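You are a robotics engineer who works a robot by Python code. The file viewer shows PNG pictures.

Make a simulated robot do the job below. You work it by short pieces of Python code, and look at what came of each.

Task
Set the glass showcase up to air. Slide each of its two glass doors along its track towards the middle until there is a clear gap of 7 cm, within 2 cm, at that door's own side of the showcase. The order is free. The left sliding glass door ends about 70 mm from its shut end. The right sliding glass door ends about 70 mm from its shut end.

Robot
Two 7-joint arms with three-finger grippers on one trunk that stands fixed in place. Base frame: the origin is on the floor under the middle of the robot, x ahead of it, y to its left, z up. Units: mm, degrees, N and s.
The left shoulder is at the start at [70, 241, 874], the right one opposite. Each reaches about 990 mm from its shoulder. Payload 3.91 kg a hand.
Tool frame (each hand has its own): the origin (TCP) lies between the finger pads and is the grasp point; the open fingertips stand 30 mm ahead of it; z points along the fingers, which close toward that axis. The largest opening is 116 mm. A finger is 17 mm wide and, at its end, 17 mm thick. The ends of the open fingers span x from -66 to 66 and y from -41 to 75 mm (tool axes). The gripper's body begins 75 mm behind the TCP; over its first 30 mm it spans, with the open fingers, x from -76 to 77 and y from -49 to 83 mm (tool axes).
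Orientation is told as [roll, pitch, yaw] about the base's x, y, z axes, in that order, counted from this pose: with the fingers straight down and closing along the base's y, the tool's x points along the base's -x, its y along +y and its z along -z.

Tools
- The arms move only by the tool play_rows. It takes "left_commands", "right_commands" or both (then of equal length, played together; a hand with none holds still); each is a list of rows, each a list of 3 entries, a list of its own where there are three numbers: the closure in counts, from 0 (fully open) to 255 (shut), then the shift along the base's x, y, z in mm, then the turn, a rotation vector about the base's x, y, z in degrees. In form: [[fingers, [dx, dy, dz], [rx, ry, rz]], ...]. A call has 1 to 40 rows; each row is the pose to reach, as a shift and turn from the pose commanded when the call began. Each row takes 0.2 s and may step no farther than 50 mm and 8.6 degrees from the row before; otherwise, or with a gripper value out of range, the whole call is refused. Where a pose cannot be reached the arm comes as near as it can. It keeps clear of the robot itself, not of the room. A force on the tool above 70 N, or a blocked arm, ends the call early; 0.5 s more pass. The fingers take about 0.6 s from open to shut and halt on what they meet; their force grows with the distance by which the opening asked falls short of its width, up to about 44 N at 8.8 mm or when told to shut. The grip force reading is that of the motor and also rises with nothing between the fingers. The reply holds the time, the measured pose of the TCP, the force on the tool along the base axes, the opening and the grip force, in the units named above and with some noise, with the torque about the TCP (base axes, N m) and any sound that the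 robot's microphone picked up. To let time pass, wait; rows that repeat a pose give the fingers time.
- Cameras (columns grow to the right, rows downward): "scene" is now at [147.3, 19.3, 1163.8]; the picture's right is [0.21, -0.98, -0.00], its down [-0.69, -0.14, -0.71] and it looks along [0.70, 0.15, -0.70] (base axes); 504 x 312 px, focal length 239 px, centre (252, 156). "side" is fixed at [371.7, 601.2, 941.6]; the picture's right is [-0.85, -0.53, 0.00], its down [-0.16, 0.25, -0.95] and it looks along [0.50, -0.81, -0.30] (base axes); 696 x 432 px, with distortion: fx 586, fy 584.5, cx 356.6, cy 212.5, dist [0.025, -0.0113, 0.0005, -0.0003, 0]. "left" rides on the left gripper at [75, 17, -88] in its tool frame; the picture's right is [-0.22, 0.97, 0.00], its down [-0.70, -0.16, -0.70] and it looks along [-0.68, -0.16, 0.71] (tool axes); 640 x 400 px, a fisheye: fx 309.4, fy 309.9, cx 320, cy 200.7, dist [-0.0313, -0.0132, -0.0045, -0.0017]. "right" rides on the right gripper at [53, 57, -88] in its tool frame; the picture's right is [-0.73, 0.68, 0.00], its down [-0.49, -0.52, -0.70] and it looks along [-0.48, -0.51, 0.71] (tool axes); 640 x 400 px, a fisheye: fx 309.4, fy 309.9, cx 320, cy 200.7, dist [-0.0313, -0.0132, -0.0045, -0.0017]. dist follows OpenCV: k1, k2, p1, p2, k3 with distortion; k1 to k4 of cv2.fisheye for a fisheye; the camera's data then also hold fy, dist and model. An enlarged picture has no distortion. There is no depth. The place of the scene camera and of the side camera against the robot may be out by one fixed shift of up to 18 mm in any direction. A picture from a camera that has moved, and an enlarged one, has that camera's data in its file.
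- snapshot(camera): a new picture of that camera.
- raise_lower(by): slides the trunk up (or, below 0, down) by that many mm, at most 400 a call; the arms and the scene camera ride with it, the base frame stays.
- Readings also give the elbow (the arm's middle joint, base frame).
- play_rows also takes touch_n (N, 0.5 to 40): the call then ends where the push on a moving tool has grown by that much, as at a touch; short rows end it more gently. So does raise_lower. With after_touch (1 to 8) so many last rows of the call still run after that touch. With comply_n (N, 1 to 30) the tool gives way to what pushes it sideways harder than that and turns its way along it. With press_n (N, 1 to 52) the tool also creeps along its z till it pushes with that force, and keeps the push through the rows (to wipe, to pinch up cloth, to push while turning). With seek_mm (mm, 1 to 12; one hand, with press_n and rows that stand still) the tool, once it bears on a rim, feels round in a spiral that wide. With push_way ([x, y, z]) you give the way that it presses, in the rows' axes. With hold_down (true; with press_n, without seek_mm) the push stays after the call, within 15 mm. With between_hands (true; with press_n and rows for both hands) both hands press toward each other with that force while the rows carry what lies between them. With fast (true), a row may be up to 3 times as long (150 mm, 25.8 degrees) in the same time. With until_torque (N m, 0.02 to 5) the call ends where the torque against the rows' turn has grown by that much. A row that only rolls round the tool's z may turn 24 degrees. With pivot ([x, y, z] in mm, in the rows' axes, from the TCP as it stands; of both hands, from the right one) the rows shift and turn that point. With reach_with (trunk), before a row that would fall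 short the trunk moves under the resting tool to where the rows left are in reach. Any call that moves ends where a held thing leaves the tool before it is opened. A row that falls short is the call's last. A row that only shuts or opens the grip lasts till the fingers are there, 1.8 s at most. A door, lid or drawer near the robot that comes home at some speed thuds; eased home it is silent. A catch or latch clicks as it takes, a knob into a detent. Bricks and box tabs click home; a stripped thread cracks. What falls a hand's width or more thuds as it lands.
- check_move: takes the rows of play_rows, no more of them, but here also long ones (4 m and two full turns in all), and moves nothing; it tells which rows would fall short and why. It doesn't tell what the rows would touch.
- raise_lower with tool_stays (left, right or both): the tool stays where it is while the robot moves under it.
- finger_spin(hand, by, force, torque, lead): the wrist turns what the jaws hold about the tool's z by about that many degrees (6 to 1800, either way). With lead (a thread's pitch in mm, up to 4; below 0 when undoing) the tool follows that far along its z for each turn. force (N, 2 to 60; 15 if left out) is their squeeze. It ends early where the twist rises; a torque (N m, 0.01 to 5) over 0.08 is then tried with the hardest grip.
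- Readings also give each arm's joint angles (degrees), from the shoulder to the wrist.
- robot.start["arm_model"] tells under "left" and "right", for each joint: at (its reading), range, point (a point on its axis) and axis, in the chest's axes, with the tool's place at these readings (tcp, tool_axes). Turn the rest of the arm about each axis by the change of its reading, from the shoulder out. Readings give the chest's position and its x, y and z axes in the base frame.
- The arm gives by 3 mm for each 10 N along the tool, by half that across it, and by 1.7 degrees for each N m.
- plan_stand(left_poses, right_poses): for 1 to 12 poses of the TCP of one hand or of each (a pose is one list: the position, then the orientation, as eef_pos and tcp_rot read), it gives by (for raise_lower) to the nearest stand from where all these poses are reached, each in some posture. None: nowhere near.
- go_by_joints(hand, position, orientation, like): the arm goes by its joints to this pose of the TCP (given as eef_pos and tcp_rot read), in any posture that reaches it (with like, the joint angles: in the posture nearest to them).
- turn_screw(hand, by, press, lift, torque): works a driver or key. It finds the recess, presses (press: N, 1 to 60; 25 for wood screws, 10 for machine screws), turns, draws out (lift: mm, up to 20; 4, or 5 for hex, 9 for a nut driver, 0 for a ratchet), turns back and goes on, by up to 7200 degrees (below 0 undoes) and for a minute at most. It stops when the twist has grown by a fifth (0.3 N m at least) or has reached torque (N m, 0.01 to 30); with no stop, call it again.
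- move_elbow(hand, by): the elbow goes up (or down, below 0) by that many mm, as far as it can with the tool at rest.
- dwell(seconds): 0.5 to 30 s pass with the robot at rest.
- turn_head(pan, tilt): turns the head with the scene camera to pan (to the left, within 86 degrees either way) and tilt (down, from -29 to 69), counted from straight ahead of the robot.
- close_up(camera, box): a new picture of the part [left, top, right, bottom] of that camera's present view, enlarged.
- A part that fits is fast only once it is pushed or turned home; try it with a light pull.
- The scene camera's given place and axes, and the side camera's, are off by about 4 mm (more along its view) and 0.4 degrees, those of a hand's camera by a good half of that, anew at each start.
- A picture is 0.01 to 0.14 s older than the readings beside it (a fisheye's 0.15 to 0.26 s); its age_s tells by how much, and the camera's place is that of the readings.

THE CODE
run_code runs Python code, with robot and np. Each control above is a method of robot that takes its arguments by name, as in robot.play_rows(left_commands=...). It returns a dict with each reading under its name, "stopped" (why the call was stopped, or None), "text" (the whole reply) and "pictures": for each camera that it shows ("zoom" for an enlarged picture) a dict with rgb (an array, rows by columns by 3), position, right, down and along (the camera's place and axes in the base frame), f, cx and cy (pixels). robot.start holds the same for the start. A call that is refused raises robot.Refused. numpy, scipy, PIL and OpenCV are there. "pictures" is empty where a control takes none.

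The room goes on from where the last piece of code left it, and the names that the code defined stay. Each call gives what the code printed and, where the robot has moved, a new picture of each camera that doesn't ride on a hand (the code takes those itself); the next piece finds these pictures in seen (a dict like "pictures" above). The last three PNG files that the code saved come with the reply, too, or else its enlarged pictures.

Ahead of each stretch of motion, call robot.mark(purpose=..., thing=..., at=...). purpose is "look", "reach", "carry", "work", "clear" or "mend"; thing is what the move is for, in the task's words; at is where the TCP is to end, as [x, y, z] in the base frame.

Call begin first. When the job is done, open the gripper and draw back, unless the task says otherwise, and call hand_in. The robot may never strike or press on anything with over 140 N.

Request:
begin()

```text
The code runs in /workdir/runs/start0.
time_s: 0.0
left_eef_pos: [535.7, 158.0, 786.8]
left_tcp_rot: [0.1, 0.0, 0.0]
left_wrist_force: [0.0, -0.5, 0.2]
left_wrist_torque: [0.03, -0.02, 0.0]
left_width: 116.1
left_grip_force: 0.0
left_joint angles: [163.6, -1.9, 10.3, 110.0, 15.5, -62.5, 28.1]
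left_elbow: [204.6, 224.3, 1220.8]
right_eef_pos: [532.9, -286.1, 778.3]
right_tcp_rot: [-0.1, 0.0, -0.1]
right_wrist_force: [-0.5, 0.0, -0.4]
right_wrist_torque: [-0.01, -0.02, 0.01]
right_width: 116.2
right_grip_force: 0.0
right_joint angles: [164.1, 5.3, -2.9, 111.8, 10.8, -60.8, 15.5]
right_elbow: [200.7, -275.2, 1216.2]
trunk travel left (down, up): [-411.0, 429.0]
chest position: [3.4, -1.4, 873.7]
chest axes: [[1.0, -0.0002, -0.0034], [0.0002, 1.0, 0.0004], [0.0034, -0.0004, 1.0]]
head pan, tilt: [12.0, 44.5]
at 0 s; pictures: scene, side
```

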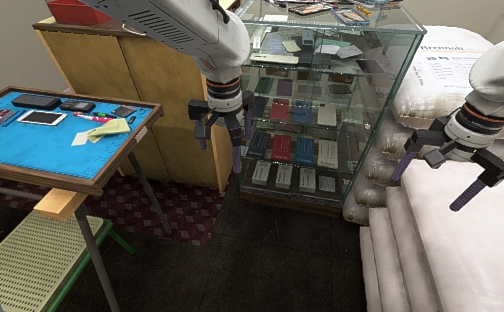

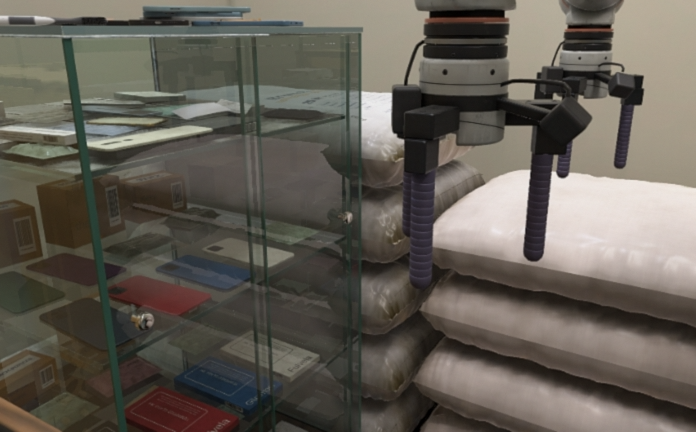

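```python
from PIL import Image
import json
print(robot.start.keys())
for k,p in robot.start['pictures'].items():
    print(k,{a:b for a,b in p.items() if a!='rgb'})
def save(p,name,scale=1):
    im=Image.fromarray(np.asarray(p['rgb']).astype('uint8'))
    if scale!=1: im=im.resize((int(im.width*scale),int(im.height*scale)),Image.LANCZOS)
    im.save(name)
z=robot.close_up(camera='scene',box=[220,0,440,230])
print(z['text']); print(z['pictures'].keys())
p=z['pictures']['zoom']; print({a:b for a,b in p.items() if a!='rgb'}, p['rgb'].shape)
save(p,'a.png')
l=robot.snapshot(camera='left')['pictures']['left']; save(l,'l.png',1.5)
r=robot.snapshot(camera='right')['pictures']['right']; save(r,'r.png',1.5)
print(robot.start['arm_model'])
```

```text
dict_keys(['stopped', 'text', 'time_s', 'left_eef_pos', 'left_tcp_rot', 'left_wrist_force', 'left_wrist_torque', 'left_width', 'left_grip_force', 'left_joint angles', 'left_elbow', 'right_eef_pos', 'right_tcp_rot', 'right_wrist_force', 'right_wrist_torque', 'right_width', 'right_grip_force', 'right_joint angles', 'right_elbow', 'trunk travel left (down, up)', 'chest position', 'chest axes', 'head pan, tilt', 'pictures', 'arm_model'])
scene {'position': array([ 147.3,   19.3, 1163.8]), 'right': array([ 0.2071, -0.9783, -0.0011]), 'down': array([-0.6876, -0.1448, -0.7115]), 'along': array([ 0.6959,  0.1481, -0.7027]), 'f': 239.1, 'cx': 252.0, 'cy': 156.0, 'age_s': 0.032}
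right {'position': array([ 479.6, -229.4,  866.3]), 'right': array([0.7316, 0.6816, 0.0009]), 'down': array([ 0.486 , -0.5225,  0.7005]), 'along': array([ 0.478 , -0.5122, -0.7136]), 'f': 309.4, 'cx': 320.0, 'cy': 200.7, 'fy': 309.9, 'dist': array([-0.0313, -0.0132, -0.0045, -0.0017]), 'model': 'fisheye', 'age_s': 0.221}
left {'position': array([461.1, 176.7, 874.6]), 'right': array([2.238e-01, 9.747e-01, 2.000e-04]), 'down': array([ 0.697 , -0.1602,  0.6989]), 'along': array([ 0.6813, -0.1563, -0.7152]), 'f': 309.4, 'cx': 320.0, 'cy': 200.7, 'fy': 309.9, 'dist': array([-0.0313, -0.0132, -0.0045, -0.0017]), 'model': 'fisheye', 'age_s': 0.221}
side {'position': array([371.7, 601.2, 941.6]), 'right': array([-0.8509, -0.5253,  0.    ]), 'down': array([-0.1572,  0.2546, -0.9542]), 'along': array([ 0.5012, -0.8119, -0.2992]), 'f': 586.0, 'cx': 356.6, 'cy': 212.5, 'fy': 584.5, 'dist': array([ 0.025 , -0.0113,  0.0005, -0.0003,  0.    ]), 'model': 'radial', 'age_s': 0.095}
1.36 times; it has an f, cx and cy of its own
dict_keys(['zoom'])
{'position': array([ 147.3,   19.3, 1163.8]), 'right': array([ 0.2071, -0.9783, -0.0011]), 'down': array([-0.6876, -0.1448, -0.7115]), 'along': array([ 0.6959,  0.1481, -0.7027]), 'f': 324.4, 'cx': 162.2, 'cy': 211.6, 'age_s': 0.032} (312, 504, 3)
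{'left': {'at': [163.62, -1.86, 10.28, 109.97, 15.47, -62.55, 28.12], 'range': [[-66.0, 170.0], [-23.0, 147.0], [-147.0, 147.0], [2.0, 144.0], [-164.0, 164.0], [-164.0, 164.0], [-172.0, 172.0]], 'point': [[67.0, 165.4, 0.5], [67.0, 241.4, 0.5], [98.0, 237.8, 107.1], [200.9, 223.7, 346.7], [318.6, 201.2, 299.2], [528.4, 159.6, 142.5], [528.8, 159.6, 87.5]], 'axis': [[0.0, -1.0, 0.0004], [-0.9603, 0.0001, 0.2788], [-0.2787, 0.032, -0.9599], [0.1803, 0.9834, -0.0195], [-0.7914, 0.1568, 0.5909], [-0.4113, -0.7633, 0.4981], [-0.0061, 0.0006, 1.0]], 'slides': [False, False, False, False, False, False, False], 'tcp': [529.8, 159.5, -82.5], 'tool_axes': [[-1.0, 0.0002, -0.0061], [0.0002, 1.0, -0.0006], [0.0061, -0.0006, -1.0]]}, 'right': {'at': [164.13, 5.34, -2.91, 111.8, 10.83, -60.83, 15.49], 'range': [[-66.0, 170.0], [-23.0, 147.0], [-147.0, 147.0], [2.0, 144.0], [-164.0, 164.0], [-164.0, 164.0], [-172.0, 172.0]], 'point': [[67.0, -164.7, 0.7], [67.0, -240.6, 0.7], [96.9, -250.9, 107.1], [197.9, -276.6, 346.6], [316.4, -281.6, 296.0], [526.3, -284.9, 134.1], [526.6, -285.0, 79.1]], 'axis': [[0.0, -1.0, 0.0004], [0.9628, -0.0001, -0.2702], [0.269, -0.0927, 0.9587], [0.074, 0.9944, 0.0754], [0.7917, -0.0126, -0.6107], [0.2344, -0.835, -0.4979], [0.0062, -0.001, -1.0]], 'slides': [False, False, False, False, False, False, False], 'tcp': [527.6, -285.1, -90.9], 'tool_axes': [[-1.0, -0.0001, -0.0062], [-0.0001, 1.0, -0.001], [0.0062, -0.001, -1.0]]}}
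at 0 s; pictures: a.png, l.png, r.png
```

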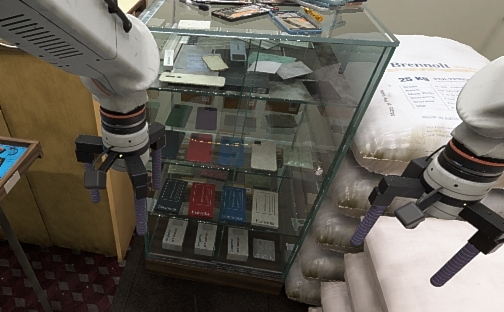

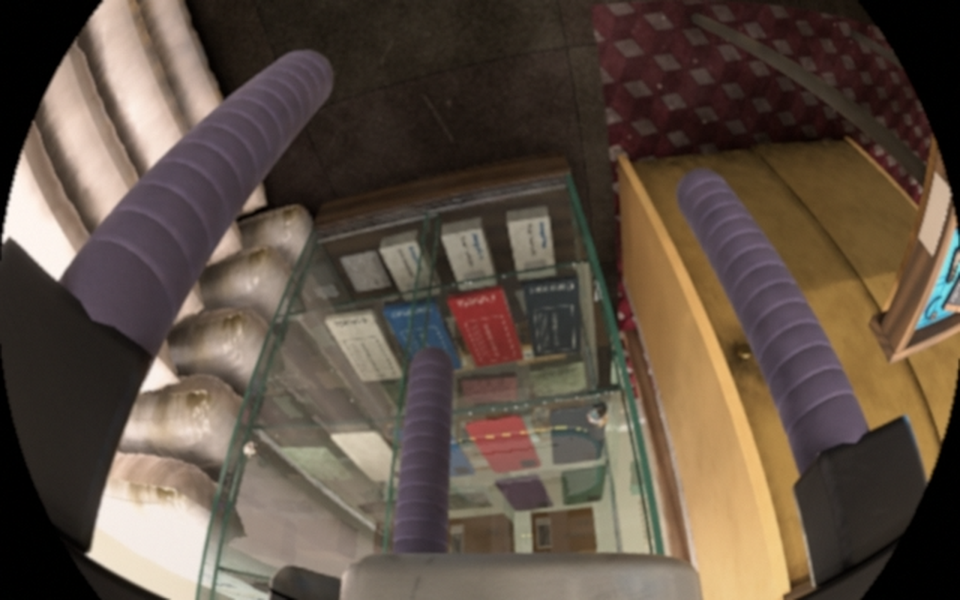

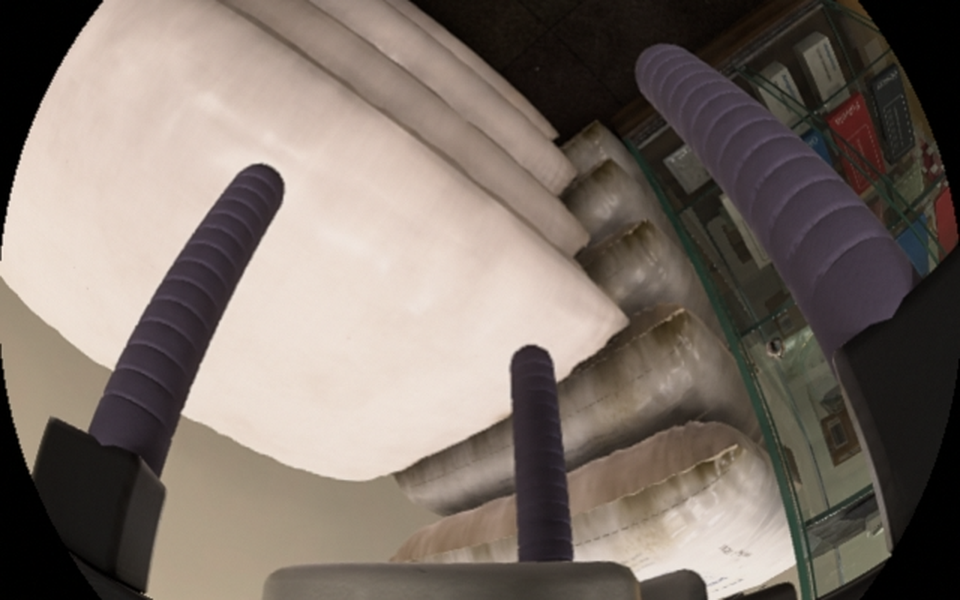

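```python
def cu(cam,box,name=None,scale=1):
    z=robot.close_up(camera=cam,box=box)['pictures']['zoom']
    if name: save(z,name,scale)
    return z
sL=cu('side',[85,285,201,357],'a.png')
sR=cu('side',[290,182,406,254],'b.png')
sA=cu('side',[0,0,400,432],'c.png',1.5)
for p in (sL,sR,sA): print({a:b for a,b in p.items() if a!='rgb'}, p['rgb'].shape)
```

```text
{'position': array([371.7, 601.2, 941.6]), 'right': array([-0.8509, -0.5253,  0.    ]), 'down': array([-0.1572,  0.2546, -0.9542]), 'along': array([ 0.5012, -0.8119, -0.2992]), 'f': 3529.5, 'cx': 1628.2, 'cy': -435.3, 'age_s': 0.095} (434, 696, 3)
{'position': array([371.7, 601.2, 941.6]), 'right': array([-0.8509, -0.5253,  0.    ]), 'down': array([-0.1572,  0.2546, -0.9542]), 'along': array([ 0.5012, -0.8119, -0.2992]), 'f': 3517.0, 'cx': 399.3, 'cy': 184.0, 'age_s': 0.095} (434, 696, 3)
{'position': array([371.7, 601.2, 941.6]), 'right': array([-0.8509, -0.5253,  0.    ]), 'down': array([-0.1572,  0.2546, -0.9542]), 'along': array([ 0.5012, -0.8119, -0.2992]), 'f': 589.4, 'cx': 357.5, 'cy': 213.6, 'age_s': 0.095} (434, 696, 3)
at 0 s; pictures: a.png, b.png, c.png
```

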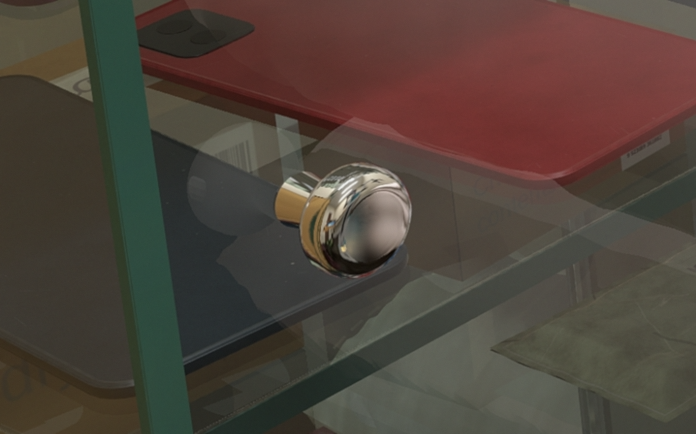

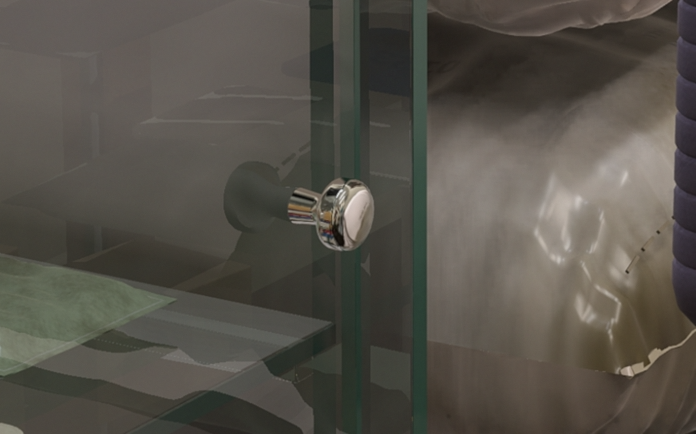

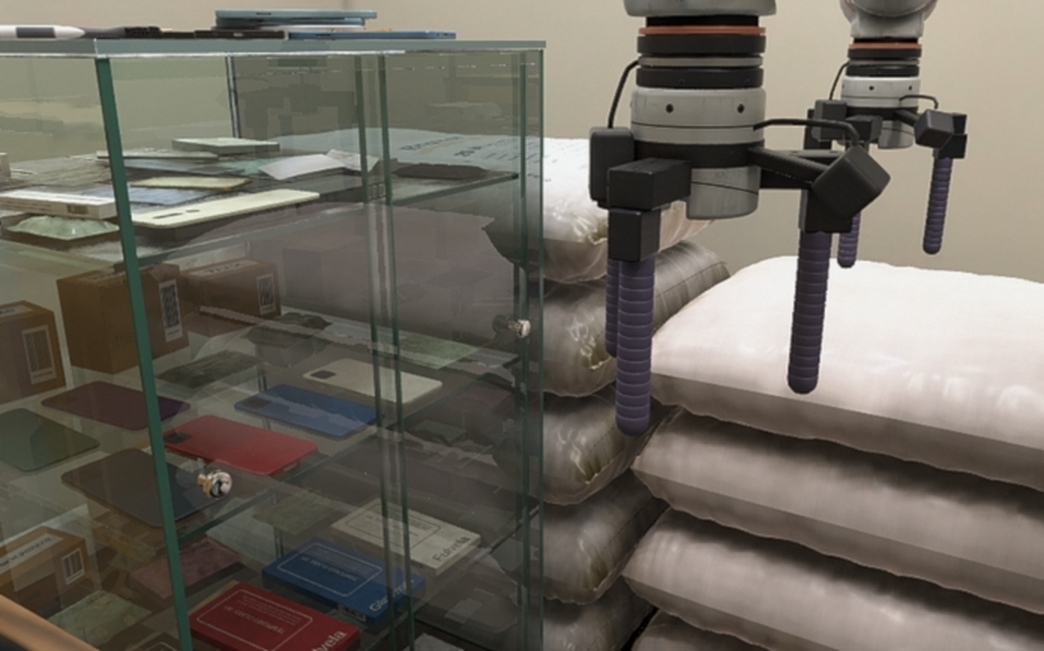

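```python
lL=cu('left',[358,252,438,302],'a.png')
lR=cu('left',[127,275,207,325],'b.png')
rR=cu('right',[477,206,557,256],'c.png')
for p in (lL,lR,rR): print({a:b for a,b in p.items() if a!='rgb'}, p['rgb'].shape)
```

```text
{'position': array([461.1, 176.7, 874.6]), 'right': array([2.238e-01, 9.747e-01, 2.000e-04]), 'down': array([ 0.697 , -0.1602,  0.6989]), 'along': array([ 0.6813, -0.1563, -0.7152]), 'f': 2157.2, 'cx': -269.7, 'cy': -251.1, 'age_s': 0.221} (640, 640, 3)
{'position': array([461.1, 176.7, 874.6]), 'right': array([2.238e-01, 9.747e-01, 2.000e-04]), 'down': array([ 0.697 , -0.1602,  0.6989]), 'along': array([ 0.6813, -0.1563, -0.7152]), 'f': 1579.2, 'cx': 1261.2, 'cy': -289.3, 'age_s': 0.221} (640, 640, 3)
{'position': array([ 479.6, -229.4,  866.3]), 'right': array([0.7316, 0.6816, 0.0009]), 'down': array([ 0.486 , -0.5225,  0.7005]), 'along': array([ 0.478 , -0.5122, -0.7136]), 'f': 1396.1, 'cx': -785.4, 'cy': 140.7, 'age_s': 0.221} (640, 640, 3)
at 0 s; pictures: a.png, b.png, c.png
```

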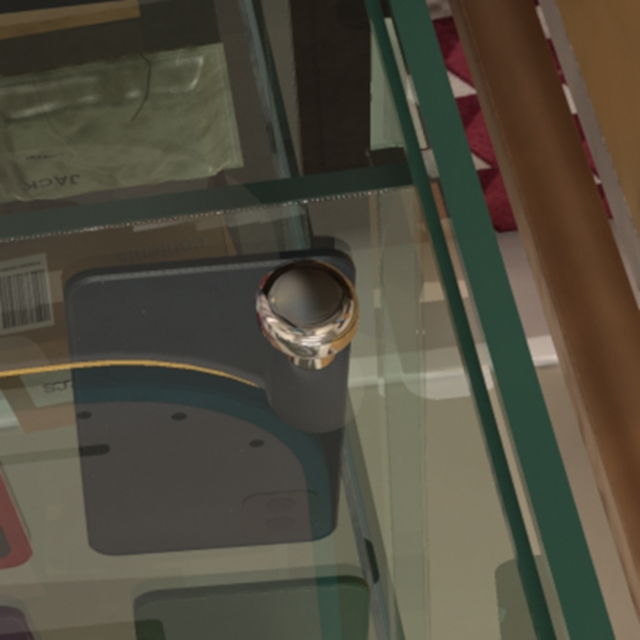

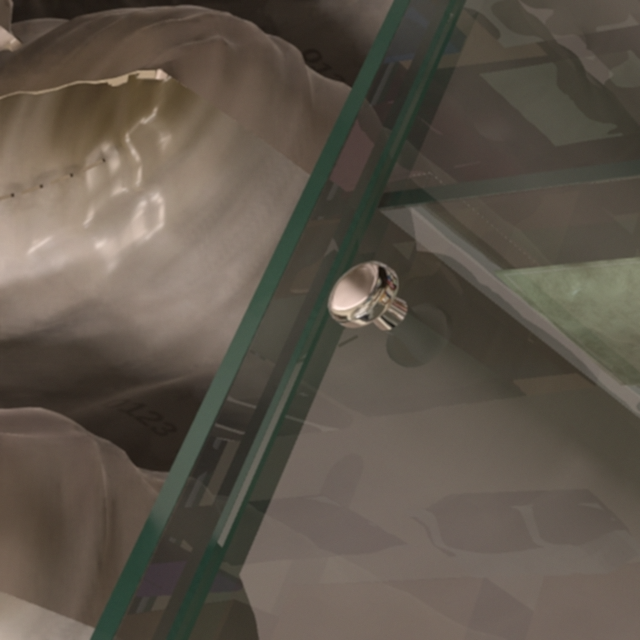

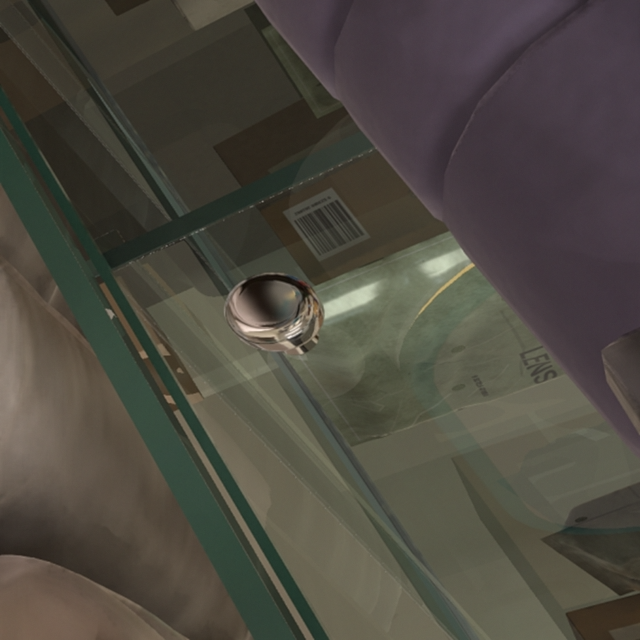

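```python
cR=cu('scene',[340,108,396,143],'a.png',1.5)
cT=cu('scene',[240,0,440,124],'b.png',2)
cB=cu('scene',[225,120,385,220],'c.png',2)
for p in (cR,cT,cB): print({a:b for a,b in p.items() if a!='rgb'}, p['rgb'].shape)
def ray(p,u,v):
    d=np.array(p['along'])+np.array(p['right'])*(u-p['cx'])/p['f']+np.array(p['down'])*(v-p['cy'])/p.get('fy',p['f'])
    return np.array(p['position'],float),d/np.linalg.norm(d)
def tri(*rays):
    A=np.zeros((3,3));b=np.zeros(3)
    for o,d in rays:
        M=np.eye(3)-np.outer(d,d);A+=M;b+=M@o
    x=np.linalg.solve(A,b)
    return x,[round(float(np.linalg.norm(np.cross(x-o,d))),1) for o,d in rays]
def proj(p,X):
    d=np.array(X)-p['position']
    z=d@p['along']
    return np.array([p['cx']+p['f']*(d@p['right'])/z,p['cy']+p.get('fy',p['f'])*(d@p['down'])/z])
np.set_printoptions(precision=1,suppress=True)
print('L head',tri(ray(sL,357,220),ray(lL,307,308)))
print('R head',tri(ray(sR,346,214),ray(lR,364,295),ray(rR,273,312)))
print('R head hands',tri(ray(lR,364,295),ray(rR,273,312)))
print('L face',tri(ray(sL,375,227),ray(lL,306,296)))
print('R face',tri(ray(sR,359,216),ray(lR,353,287),ray(rR,265,301)))
print('L base',tri(ray(sL,297,197),ray(lL,312,347)))
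print('R base',tri(ray(sR,297,205),ray(lR,391,314),ray(rR,298,337)))
```

```text
{'position': array([ 147.3,   19.3, 1163.8]), 'right': array([ 0.2071, -0.9783, -0.0011]), 'down': array([-0.6876, -0.1448, -0.7115]), 'along': array([ 0.6959,  0.1481, -0.7027]), 'f': 2131.6, 'cx': -782.1, 'cy': 427.9, 'age_s': 0.032} (312, 504, 3)
{'position': array([ 147.3,   19.3, 1163.8]), 'right': array([ 0.2071, -0.9783, -0.0011]), 'down': array([-0.6876, -0.1448, -0.7115]), 'along': array([ 0.6959,  0.1481, -0.7027]), 'f': 601.7, 'cx': 30.6, 'cy': 392.5, 'age_s': 0.032} (312, 504, 3)
{'position': array([ 147.3,   19.3, 1163.8]), 'right': array([ 0.2071, -0.9783, -0.0011]), 'down': array([-0.6876, -0.1448, -0.7115]), 'along': array([ 0.6959,  0.1481, -0.7027]), 'f': 746.1, 'cx': 86.6, 'cy': 112.3, 'age_s': 0.032} (312, 504, 3)
L head (array([905.4, 207. , 616.1]), [0.9, 0.9])
R head (array([ 917.4, -253.9,  615.8]), [2.0, 2.7, 0.9])
R head hands (array([ 914.1, -253.1,  618.4]), [1.3, 1.3])
L face (array([900.3, 207. , 616.1]), [1.0, 1.0])
R face (array([ 911.8, -253.8,  615.6]), [2.1, 3.1, 1.5])
L base (array([922.3, 207.4, 616.5]), [0.8, 0.8])
R base (array([ 934.1, -253.4,  616. ]), [2.3, 3.0, 0.9])
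at 0 s; pictures: a.png, b.png, c.png
```

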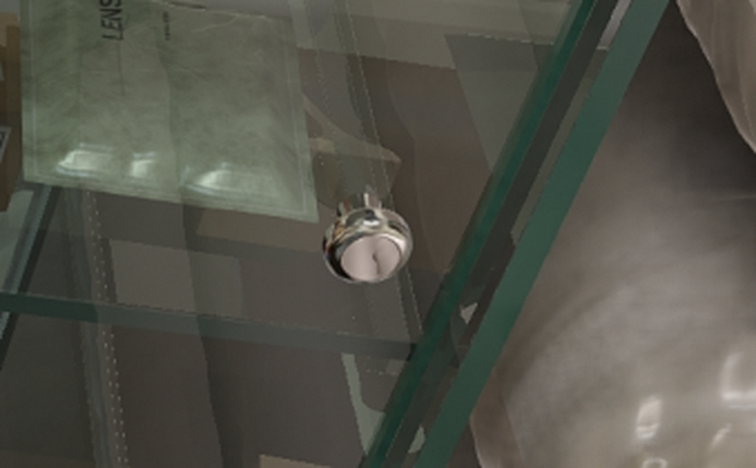

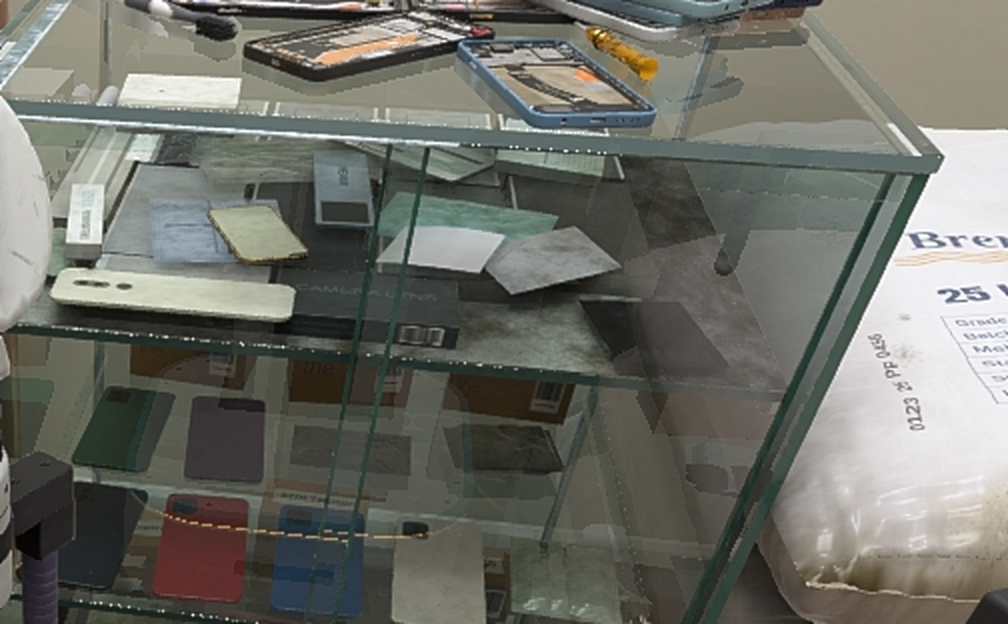

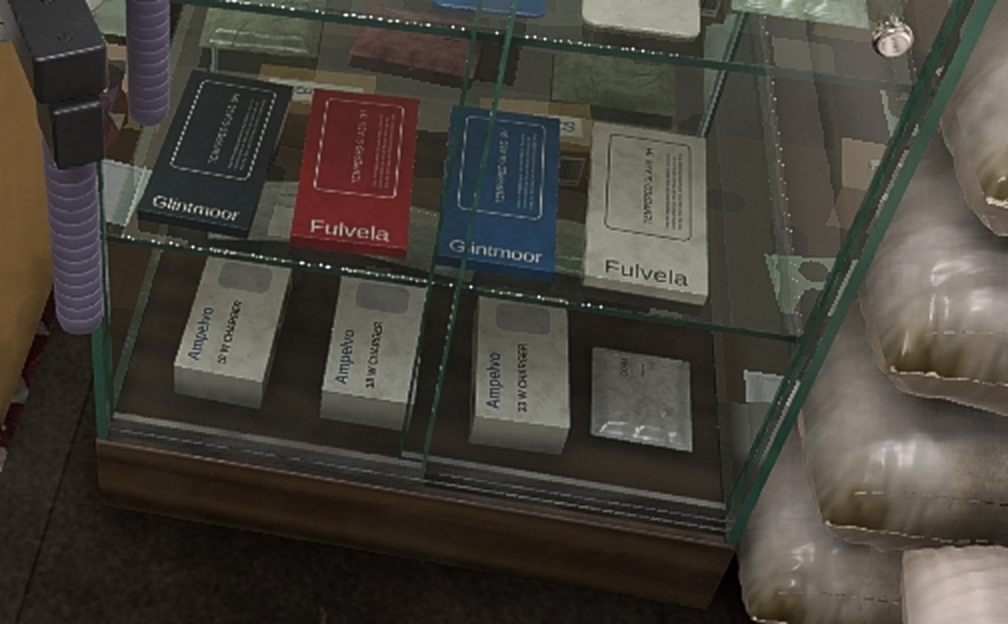

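```python
import cv2
P=robot.start['pictures']
def rayd(p,u,v):
    if 'model' not in p: return ray(p,u,v)
    K=np.array([[p['f'],0,p['cx']],[0,p['fy'],p['cy']],[0,0,1.]])
    pt=np.array([[[u,v]]],float)
    if p['model']=='fisheye': n=cv2.fisheye.undistortPoints(pt,K,np.array(p['dist']))[0,0]
    else: n=cv2.undistortPoints(pt,K,np.array(p['dist']))[0,0]
    d=np.array(p['along'])+n[0]*np.array(p['right'])+n[1]*np.array(p['down'])
    return np.array(p['position'],float),d/np.linalg.norm(d)
def projd(p,X):
    if 'model' not in p: return proj(p,X)
    d=np.array(X,float)-p['position']; c=np.array([[[d@p['right'],d@p['down'],d@p['along']]]])
    K=np.array([[p['f'],0,p['cx']],[0,p['fy'],p['cy']],[0,0,1.]])
    if p['model']=='fisheye': return cv2.fisheye.projectPoints(c,np.zeros(3),np.zeros(3),K,np.array(p['dist']))[0][0,0]
    return cv2.projectPoints(c,np.zeros(3),np.zeros(3),K,np.array(p['dist']))[0][0,0]
def onpl(r,ax,val):
    o,d=r; return o+d*(val-o[ax])/d[ax]
print('R head w scene',tri(ray(cR,367/1.5,245/1.5),ray(lR,364,295),ray(rR,273,312),ray(sR,346,214)))
print('top R corner',tri(ray(cT,943/2,157/2),ray(sA,545/1.5,41/1.5)))
print('sack corner',tri(rayd(r,628/1.5,322/1.5),rayd(P['side'],432,247)))
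print('sack corner scene',tri(rayd(r,628/1.5,322/1.5),rayd(P['side'],432,247),rayd(P['scene'],410,162)))
zt=tri(ray(cT,943/2,157/2),ray(sA,545/1.5,41/1.5))[0][2]
for uv in [(943,157),(660,138),(300,116),(20,100)]: print('top edge',onpl(ray(cT,uv[0]/2,uv[1]/2),2,zt))
for uv in [(100,500),(708,607)]: print('floor edge',onpl(ray(cB,uv[0]/2,uv[1]/2),2,0))
print('plinth top L',tri(ray(cB,97/2,440/2),rayd(l,570/1.5,172/1.5)))
print('plinth top R',tri(ray(cB,735/2,545/2),rayd(l,313/1.5,228/1.5)))
sS=cu('side',[330,100,696,432],'a.png',1.5)
cS=cu('scene',[330,60,504,312],'b.png',2)
sM=cu('side',[200,10,380,122],'c.png',1.5)
```

```text
R head w scene (array([ 918.2, -252.2,  617.8]), [7.2, 3.1, 3.0, 3.4])
top R corner (array([ 916.2, -296.4,  947.8]), [4.2, 4.2])
sack corner (array([ 808.7, -369.9,  550.3]), [10.9, 10.9])
sack corner scene (array([ 816.7, -383.3,  552.6]), [12.0, 18.3, 20.0])
top edge [ 931.6 -301.3  947.8]
top edge [ 934.3 -156.4  947.8]
top edge [933.7  43.5 947.8]
top edge [931.1 210.9 947.8]
floor edge [927.2 255.7   0. ]
floor edge [ 927.9 -295.7    0. ]
plinth top L (array([866.7, 240.8, 170.5]), [4.3, 4.3])
plinth top R (array([ 903.9, -283.9,  119.1]), [6.7, 6.7])
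at 0 s; pictures: a.png, b.png, c.png
```

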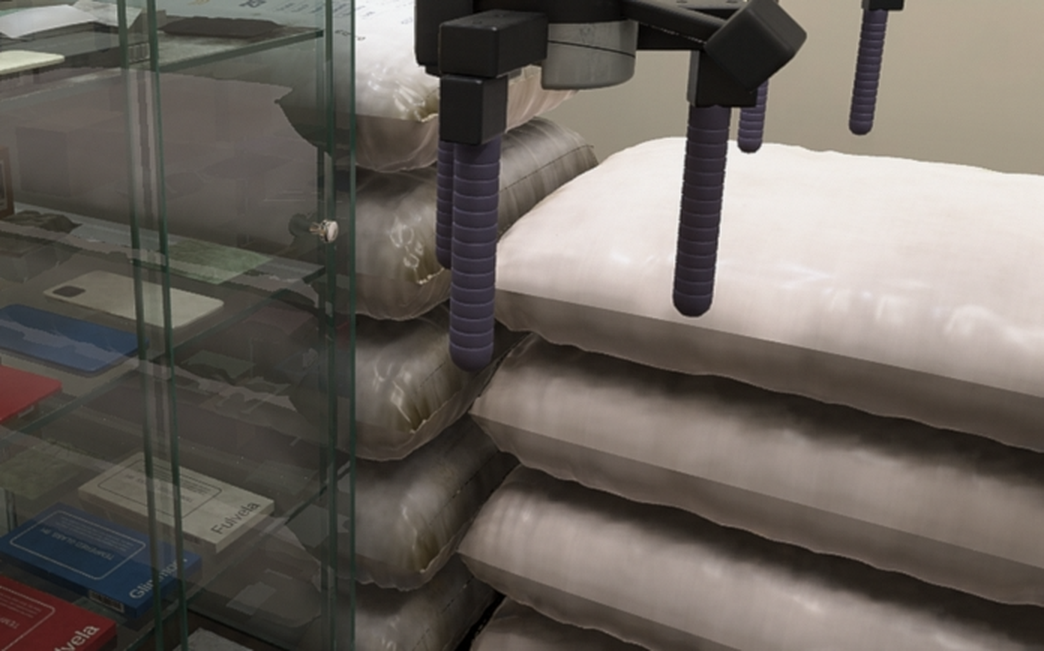

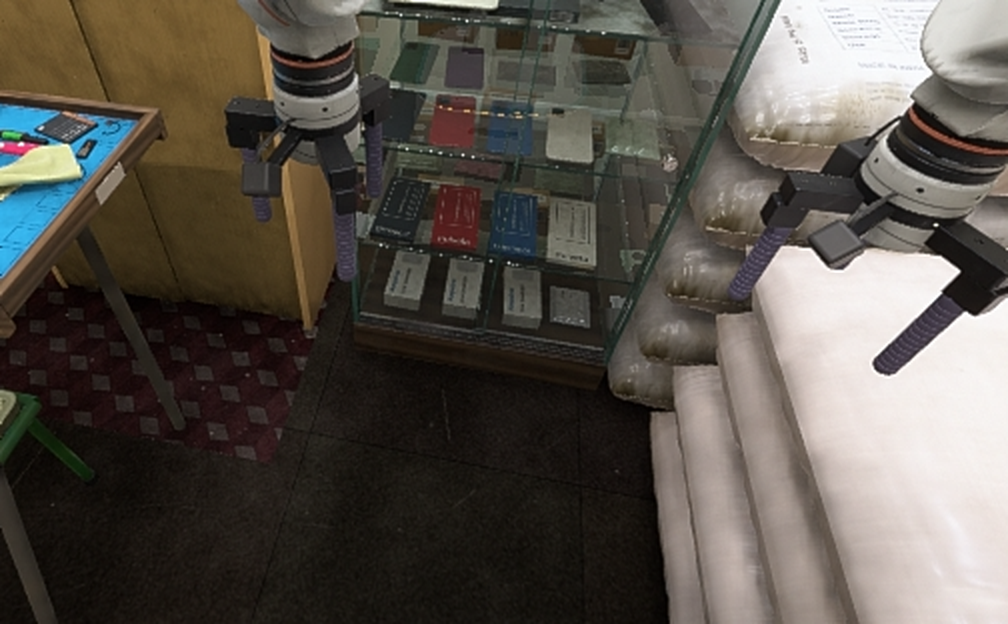

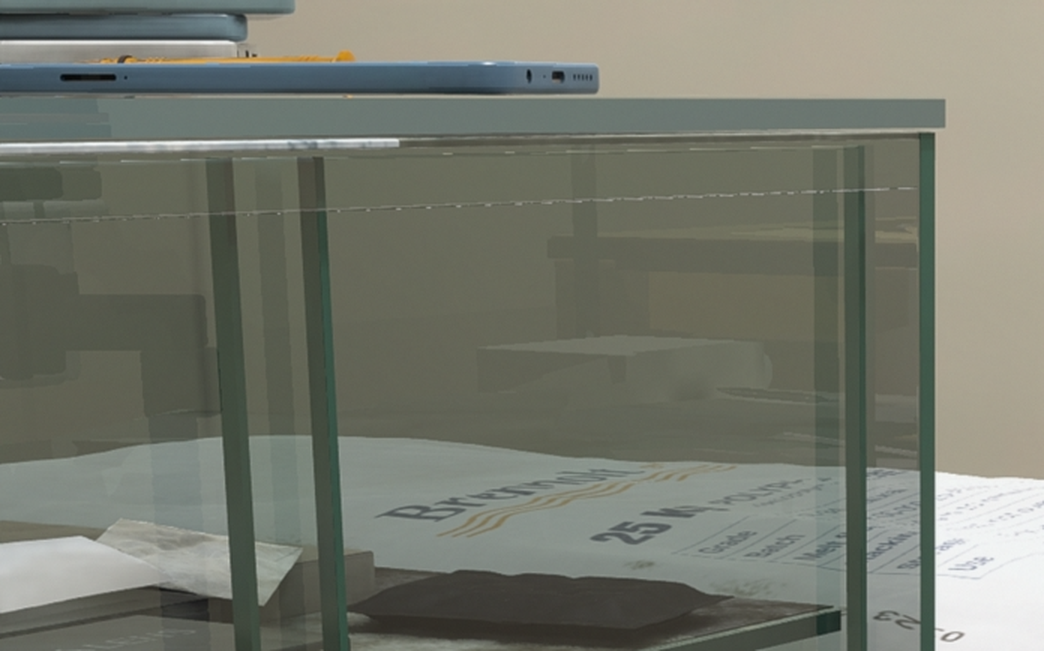

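```python
from scipy.spatial.transform import Rotation as Rot
st=robot.start
def ss(t): return t*t*(3-2*t)
def rows_to(p0,p1,rv,g0,g1,n):
    out=[]
    for i in range(1,n+1):
        s=ss(i/n)
        out.append([int(round(g0+(g1-g0)*s)),[float(x) for x in (np.array(p1)-np.array(p0))*s],[float(x) for x in np.array(rv)*s]])
    return out
preL=[835,207,617]; preR=[845,-253,617]
RL=rows_to(st['left_eef_pos'],preL,[0,-90,0],0,160,18)
RR=rows_to(st['right_eef_pos'],preR,[0,-90,0],0,160,18)
def ext(rows,ds):
    out=list(rows)
    for d in ds: out.append([out[-1][0],list(np.array(out[-1][1])+d),out[-1][2]])
    return out
c=robot.check_move(left_commands=ext(RL,[[52,0,0],[0,-70,0],[-120,0,0]]),right_commands=ext(RR,[[52,0,0],[0,70,0],[-120,0,0]]))
print(c['text'])
print('table corner',tri(rayd(P['scene'],163,105),rayd(l,888/1.5,358/1.5)))
print('cabinet foot',onpl(rayd(P['scene'],222,196),2,0))
# side panel front edges and door edges
for nm,p,uvs,x in [('L panel front',lL,[(468,260),(507,260)],915),('L door edge',lL,[(437,260),(453,260)],925),('R panel front',rR,[(100,350),(135,350)],915),('R door edge',rR,[(148,350),(162,350)],935)]:
    print(nm,[onpl(ray(p,*uv),0,x) for uv in uvs])
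```

```text
every row is in reach
table corner (array([734. , 441. , 735.2]), [6.1, 6.1])
cabinet foot [933.3 368.6   0. ]
L panel front [array([915. , 245.1, 604.3]), array([915. , 253.4, 605.5])]
L door edge [array([925. , 239.8, 597.4]), array([925. , 243.3, 597.9])]
R panel front [array([ 915. , -297.3,  605.4]), array([ 915. , -288.9,  610.1])]
R door edge [array([ 935. , -288.4,  600.1]), array([ 935. , -285.1,  601.9])]
at 0 s; pictures: scene, side
```

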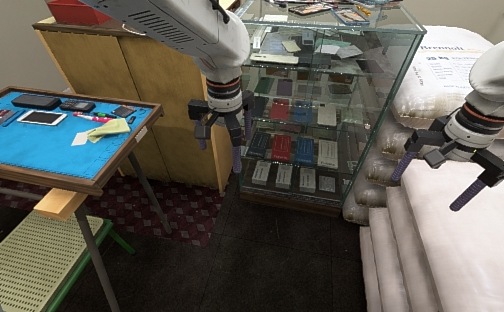

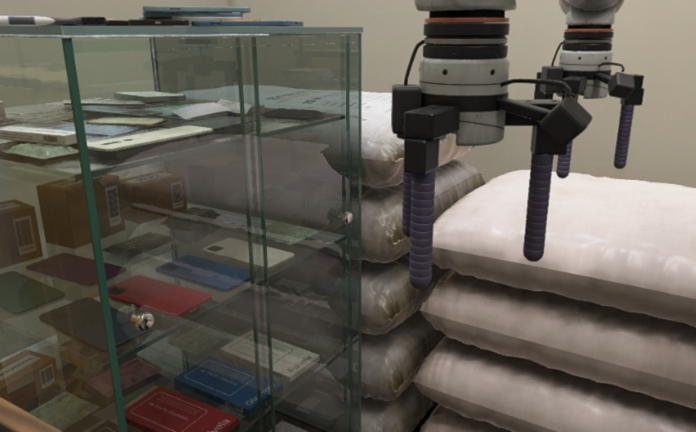

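```python
RL=rows_to(st['left_eef_pos'],preL,[0,-90,0],0,170,18)
RR=rows_to(st['right_eef_pos'],preR,[0,-90,0],0,170,18)
robot.mark(purpose='reach',thing='knobs of the left and right sliding glass doors',at=preL)
res=robot.play_rows(left_commands=RL,right_commands=RR)
print(res['text'])
l1=robot.snapshot(camera='left')['pictures']['left']; save(l1,'l.png',1.5)
r1=robot.snapshot(camera='right')['pictures']['right']; save(r1,'r.png',1.5)
print(projd(l1,[905,207,616]),projd(r1,[915,-253,617]))
```

```text
time_s: 5.0
left_eef_pos: [832.8, 208.4, 618.4]
left_tcp_rot: [-8.5, -89.8, 8.3]
left_wrist_force: [0.9, -0.1, -0.4]
left_wrist_torque: [-0.03, 0.02, 0.03]
left_width: 38.0
left_grip_force: 0.1
left_joint angles: [109.9, -9.7, -5.3, 87.8, -14.8, 79.3, -17.1]
left_elbow: [420.8, 183.3, 967.2]
right_eef_pos: [844.3, -251.8, 617.8]
right_tcp_rot: [-3.5, -89.7, 3.4]
right_wrist_force: [-0.1, 0.6, -0.2]
right_wrist_torque: [0.02, -0.01, -0.03]
right_width: 38.0
right_grip_force: 0.0
right_joint angles: [109.1, -3.1, -4.6, 85.6, -20.7, 78.4, -17.4]
right_elbow: [430.3, -225.9, 963.0]
left joints allow a turn about the tool's z of: [40.0, -290.0]
right joints allow a turn about the tool's z of: [240.0, -70.0]
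trunk travel left (down, up): [-411.0, 429.0]
chest position: [4.9, -0.4, 874.5]
chest axes: [[1.0, 0.0, -0.0051], [0.0, 1.0, 0.0002], [0.0051, -0.0002, 1.0]]
head pan, tilt: [12.0, 44.5]
[318.  100.1] [317.4 100.7]
at 5 s; pictures: scene, side, l.png, r.png
```

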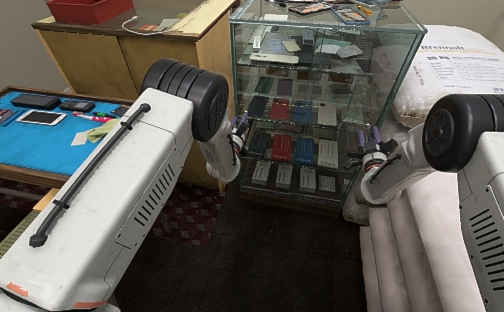

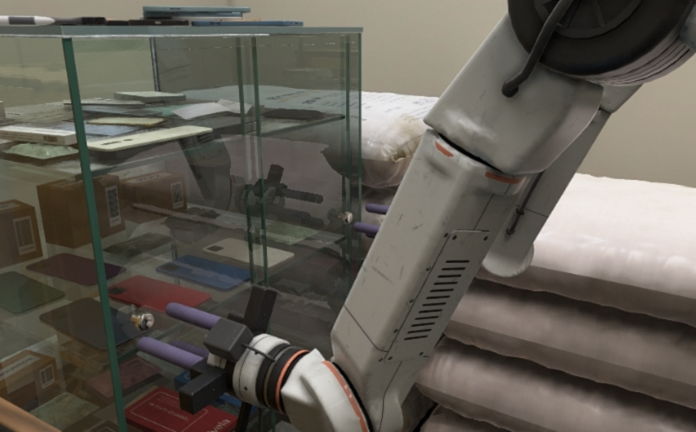

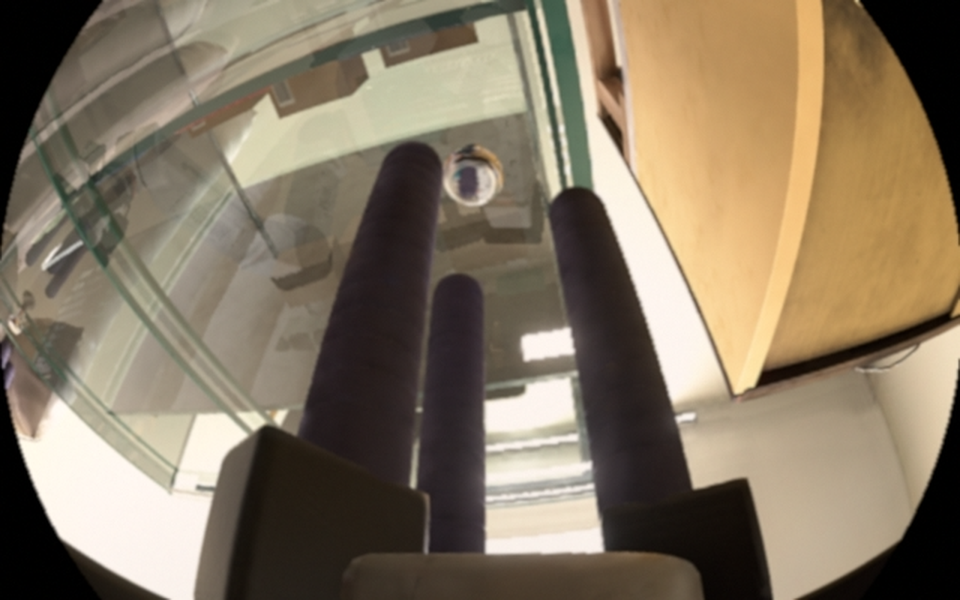

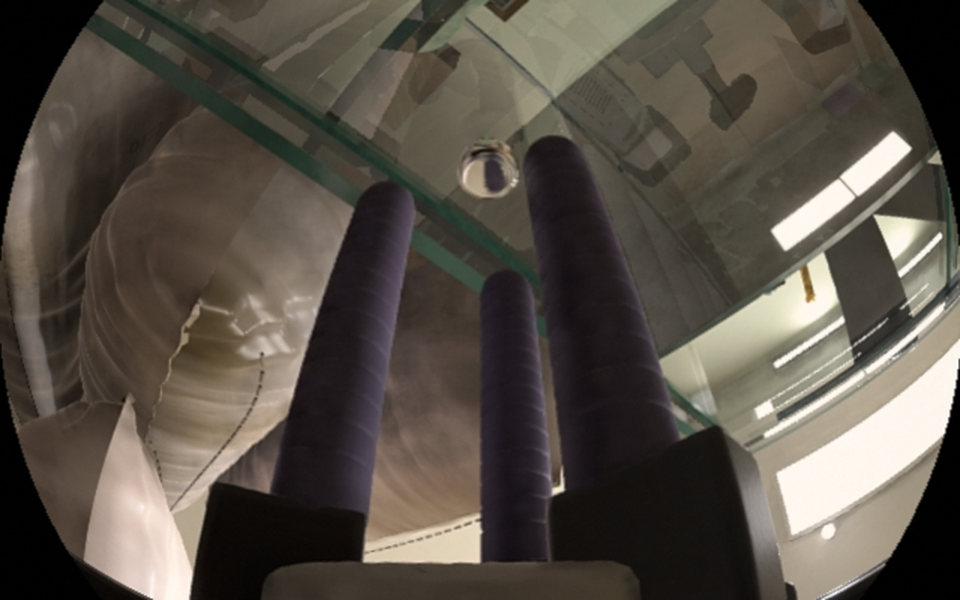

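```python
lL2=cu('left',[245,60,415,230],'a.png')
rR2=cu('right',[225,55,395,225],'b.png')
sL2=cu('side',[110,280,240,380],'c.png')
for p in (lL2,rR2,sL2): print({a:b for a,b in p.items() if a!='rgb'}, p['rgb'].shape)
```

```text
{'position': array([747.4, 225.4, 543.2]), 'right': array([0. , 1. , 0.2]), 'down': array([-0.7, -0.2,  0.7]), 'along': array([ 0.7, -0.2,  0.7]), 'f': 1038.8, 'cx': 279.7, 'cy': 535.1, 'age_s': 0.21} (640, 640, 3)
{'position': array([ 755.9, -195.5,  565.9]), 'right': array([0. , 0.7, 0.7]), 'down': array([-0.7, -0.5,  0.5]), 'along': array([ 0.7, -0.5,  0.5]), 'f': 1031.9, 'cx': 359.9, 'cy': 553.6, 'age_s': 0.21} (640, 640, 3)
{'position': array([371.7, 601.2, 941.6]), 'right': array([-0.9, -0.5,  0. ]), 'down': array([-0.2,  0.3, -1. ]), 'along': array([ 0.5, -0.8, -0.3]), 'f': 2542.8, 'cx': 1132.6, 'cy': -292.1, 'age_s': 0.084} (434, 696, 3)
at 5 s; pictures: a.png, b.png, c.png
```

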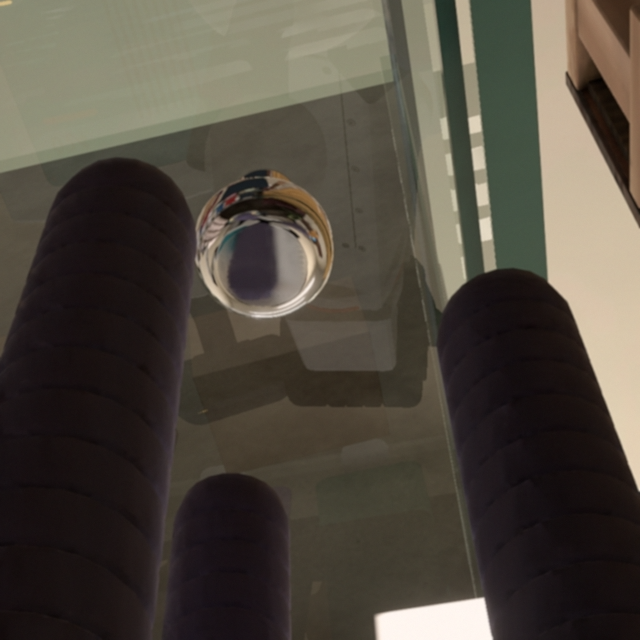

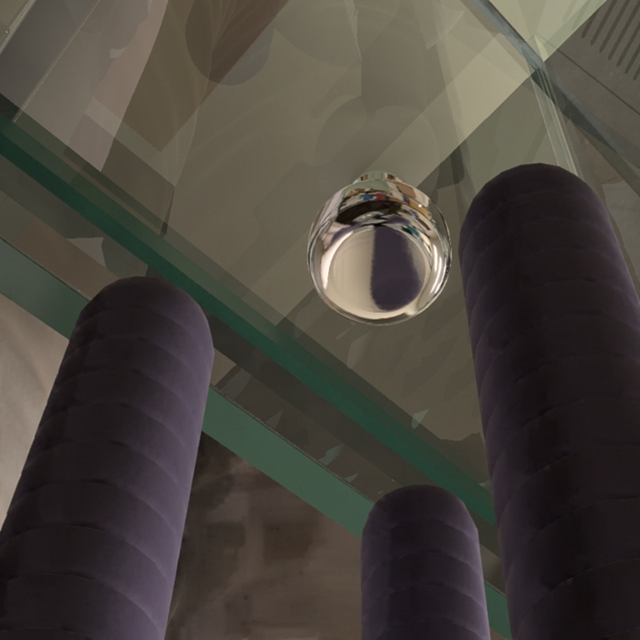

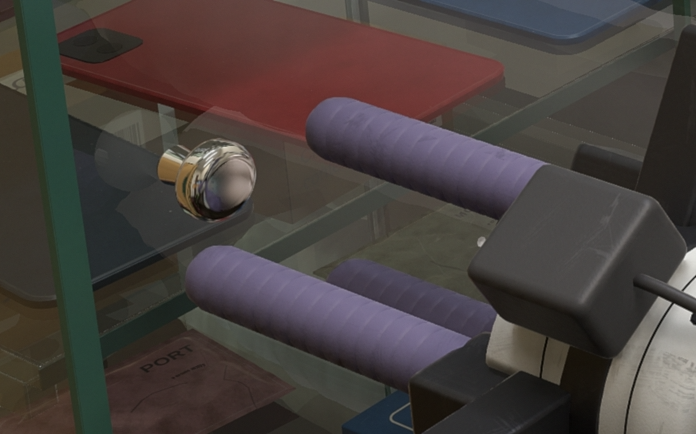

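```python
cL2=cu('scene',[218,98,278,143],'a.png',1.5)
cR2=cu('scene',[340,113,400,158],'b.png',1.5)
sR2=cu('side',[300,182,416,254],'c.png')
```

```text
at 5 s; pictures: a.png, b.png, c.png
```

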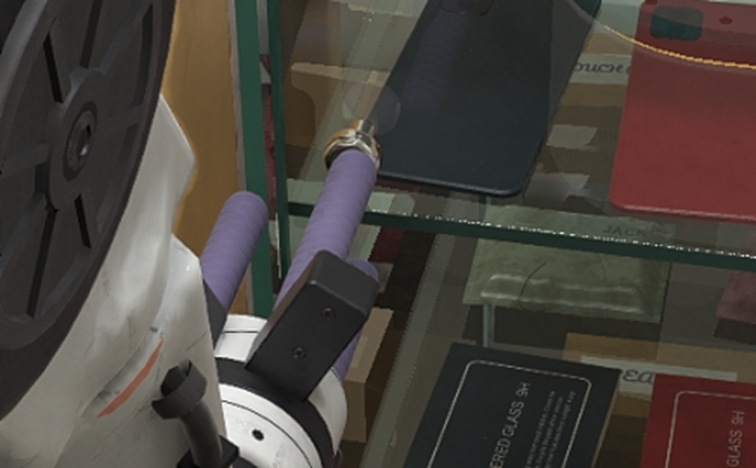

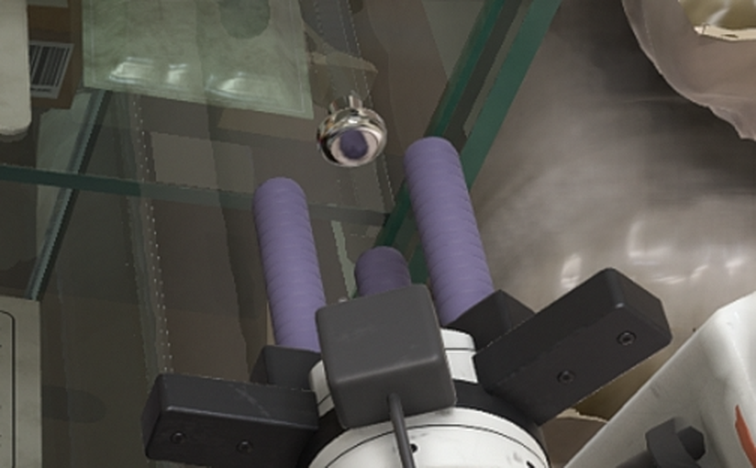

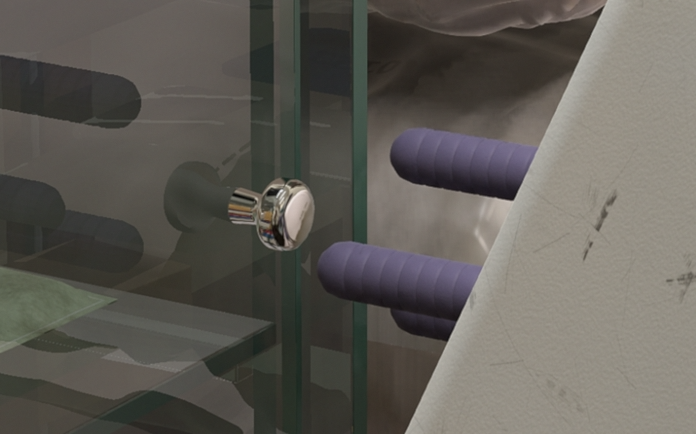

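```python
from scipy.optimize import least_squares
R0=np.diag([-1.,1,-1])
def toolR(rpy): return Rot.from_euler('xyz',rpy,degrees=True).as_matrix()@R0
def tips(res,h):
    R=toolR(res[h+'_tcp_rot']); p=np.array(res[h+'_eef_pos']); rad=res[h+'_width']/2+8.5
    return {n:p+R@np.array([rad*np.cos(np.radians(a)),rad*np.sin(np.radians(a)),21.5]) for n,a in (('y',90),('up',210),('lo',330))}
tL=tips(res,'left'); tR=tips(res,'right'); print(tL,tR)
obs=[('side',sL2,tL['y'],(219,279)),('side',sL2,tL['up'],(337,129)),('side',sL2,0,(216,180)),
('scene',cL2,tL['y'],(245/1.5,213/1.5)),('scene',cL2,0,(353/1.5,155/1.5)),
('scene',cR2,tR['y'],(279/1.5,203/1.5)),('scene',cR2,tR['up'],(432/1.5,163/1.5)),('scene',cR2,tR['lo'],(381/1.5,271/1.5)),('scene',cR2,1,(352/1.5,137/1.5)),
('side',sR2,tR['y'],(346,269)),('side',sR2,tR['up'],(418,155)),('side',sR2,1,(286,214)),
('left',lL2,tL['y'],(505,335)),('left',lL2,tL['up'],(232,533)),('left',lL2,tL['lo'],(122,233)),('left',lL2,0,(264,248)),
('right',rR2,tR['y'],(535,238)),('right',rR2,tR['lo'],(146,343)),('right',rR2,tR['up'],(420,542)),('right',rR2,1,(379,251)),
('left',lL,0,(307,308)),('left',lR,1,(364,295)),('right',rR,1,(273,312))]
cams=['side','scene','left','right']
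def camfix(x,cn,p):
    i=6+6*cams.index(cn); M=np.array([p['right'],p['down'],p['along']]).T
    M2=M@Rot.from_rotvec(np.radians(x[i+3:i+6])).as_matrix()
    q=dict(p); q['position']=p['position']+M@x[i:i+3]; q['right'],q['down'],q['along']=M2.T
    return q
def fres(x):
    out=[]
    for cn,p,X,uv in obs:
        if isinstance(X,int): X=x[3*X:3*X+3]
        q=camfix(x,cn,p); z=(X-q['position'])@q['along']
        out+=list((proj(q,X)-uv)*z/p['f']/0.7)
    for k,cn in enumerate(cams):
        i=6+6*k; out+=list(x[i:i+3]/(10 if k<2 else 2.5))+list(x[i+3:i+6]/(0.4 if k<2 else 0.25))
    return np.array(out)
x0=np.r_[905,207,616,915,-253,617,np.zeros(24)]
S=least_squares(fres,x0); xs=S.x
print(xs[:6]); print(xs[6:].reshape(4,6)); print(S.fun[:2*len(obs)].reshape(-1,2)*0.7)
print(np.sqrt(np.diag(np.linalg.inv(S.jac.T@S.jac)))[:6])
kL=xs[:3];kR=xs[3:6]
for nm,p,k,uvs in [('L',sL,kL,[(375,227),(297,197),(240,177)]),('R',sR,kR,[(359,216),(297,205),(251,197)])]:
    print(nm,[onpl(ray(camfix(xs,'side',p),*uv),1,k[1]) for uv in uvs])
```

```text
{'y': array([854.4, 235.8, 618.3]), 'up': array([854.3, 194.6, 642.1]), 'lo': array([854.2, 194.6, 594.5])} {'y': array([ 865.8, -224.3,  617.7]), 'up': array([ 865.9, -265.6,  641.5]), 'lo': array([ 865.7, -265.6,  593.9])}
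[ 894.7  203.7  620.8  904.7 -251.8  620.6]
[[ 9.6 -2.7 -2.7  0.   0.1  0.1]
 [-1.2  9.3 -9.4 -0.3  0.1  0. ]
 [ 0.2  1.2 -0.8  0.4 -0.4  0.2]
 [-1.3 -0.9  1.2  0.   0.2 -0.1]]
[[ 0.   0.1]
 [ 0.3  0.1]
 [-0.3 -0.3]
 [-0.4 -0.1]
 [ 0.3  0.1]
 [ 0.2 -0.2]
 [-0.3  0. ]
 [ 0.2  0.1]
 [-0.1  0.1]
 [ 0.2  0.1]
 [ 0.3  0. ]
 [-0.5 -0.1]
 [ 0.3  0.5]
 [ 0.  -0.2]
 [ 0.   0.3]
 [-0.2  0.1]
 [-0.3  0.3]
 [ 0.1  0.3]
 [-0.  -0.7]
 [-0.1  0. ]
 [ 0.4 -0.4]
 [-0.5 -0.3]
 [ 0.2 -0. ]]
[0.8 0.5 0.6 0.8 0.6 0.5]
L [array([888.8, 203.7, 620.5]), array([911.4, 203.7, 620.8]), array([928.5, 203.7, 620.6])]
R [array([ 899.3, -251.8,  620.7]), array([ 921.5, -251.8,  620.5]), array([ 938.3, -251.8,  620.3])]
at 5 s; pictures: none, as the robot has not moved
```

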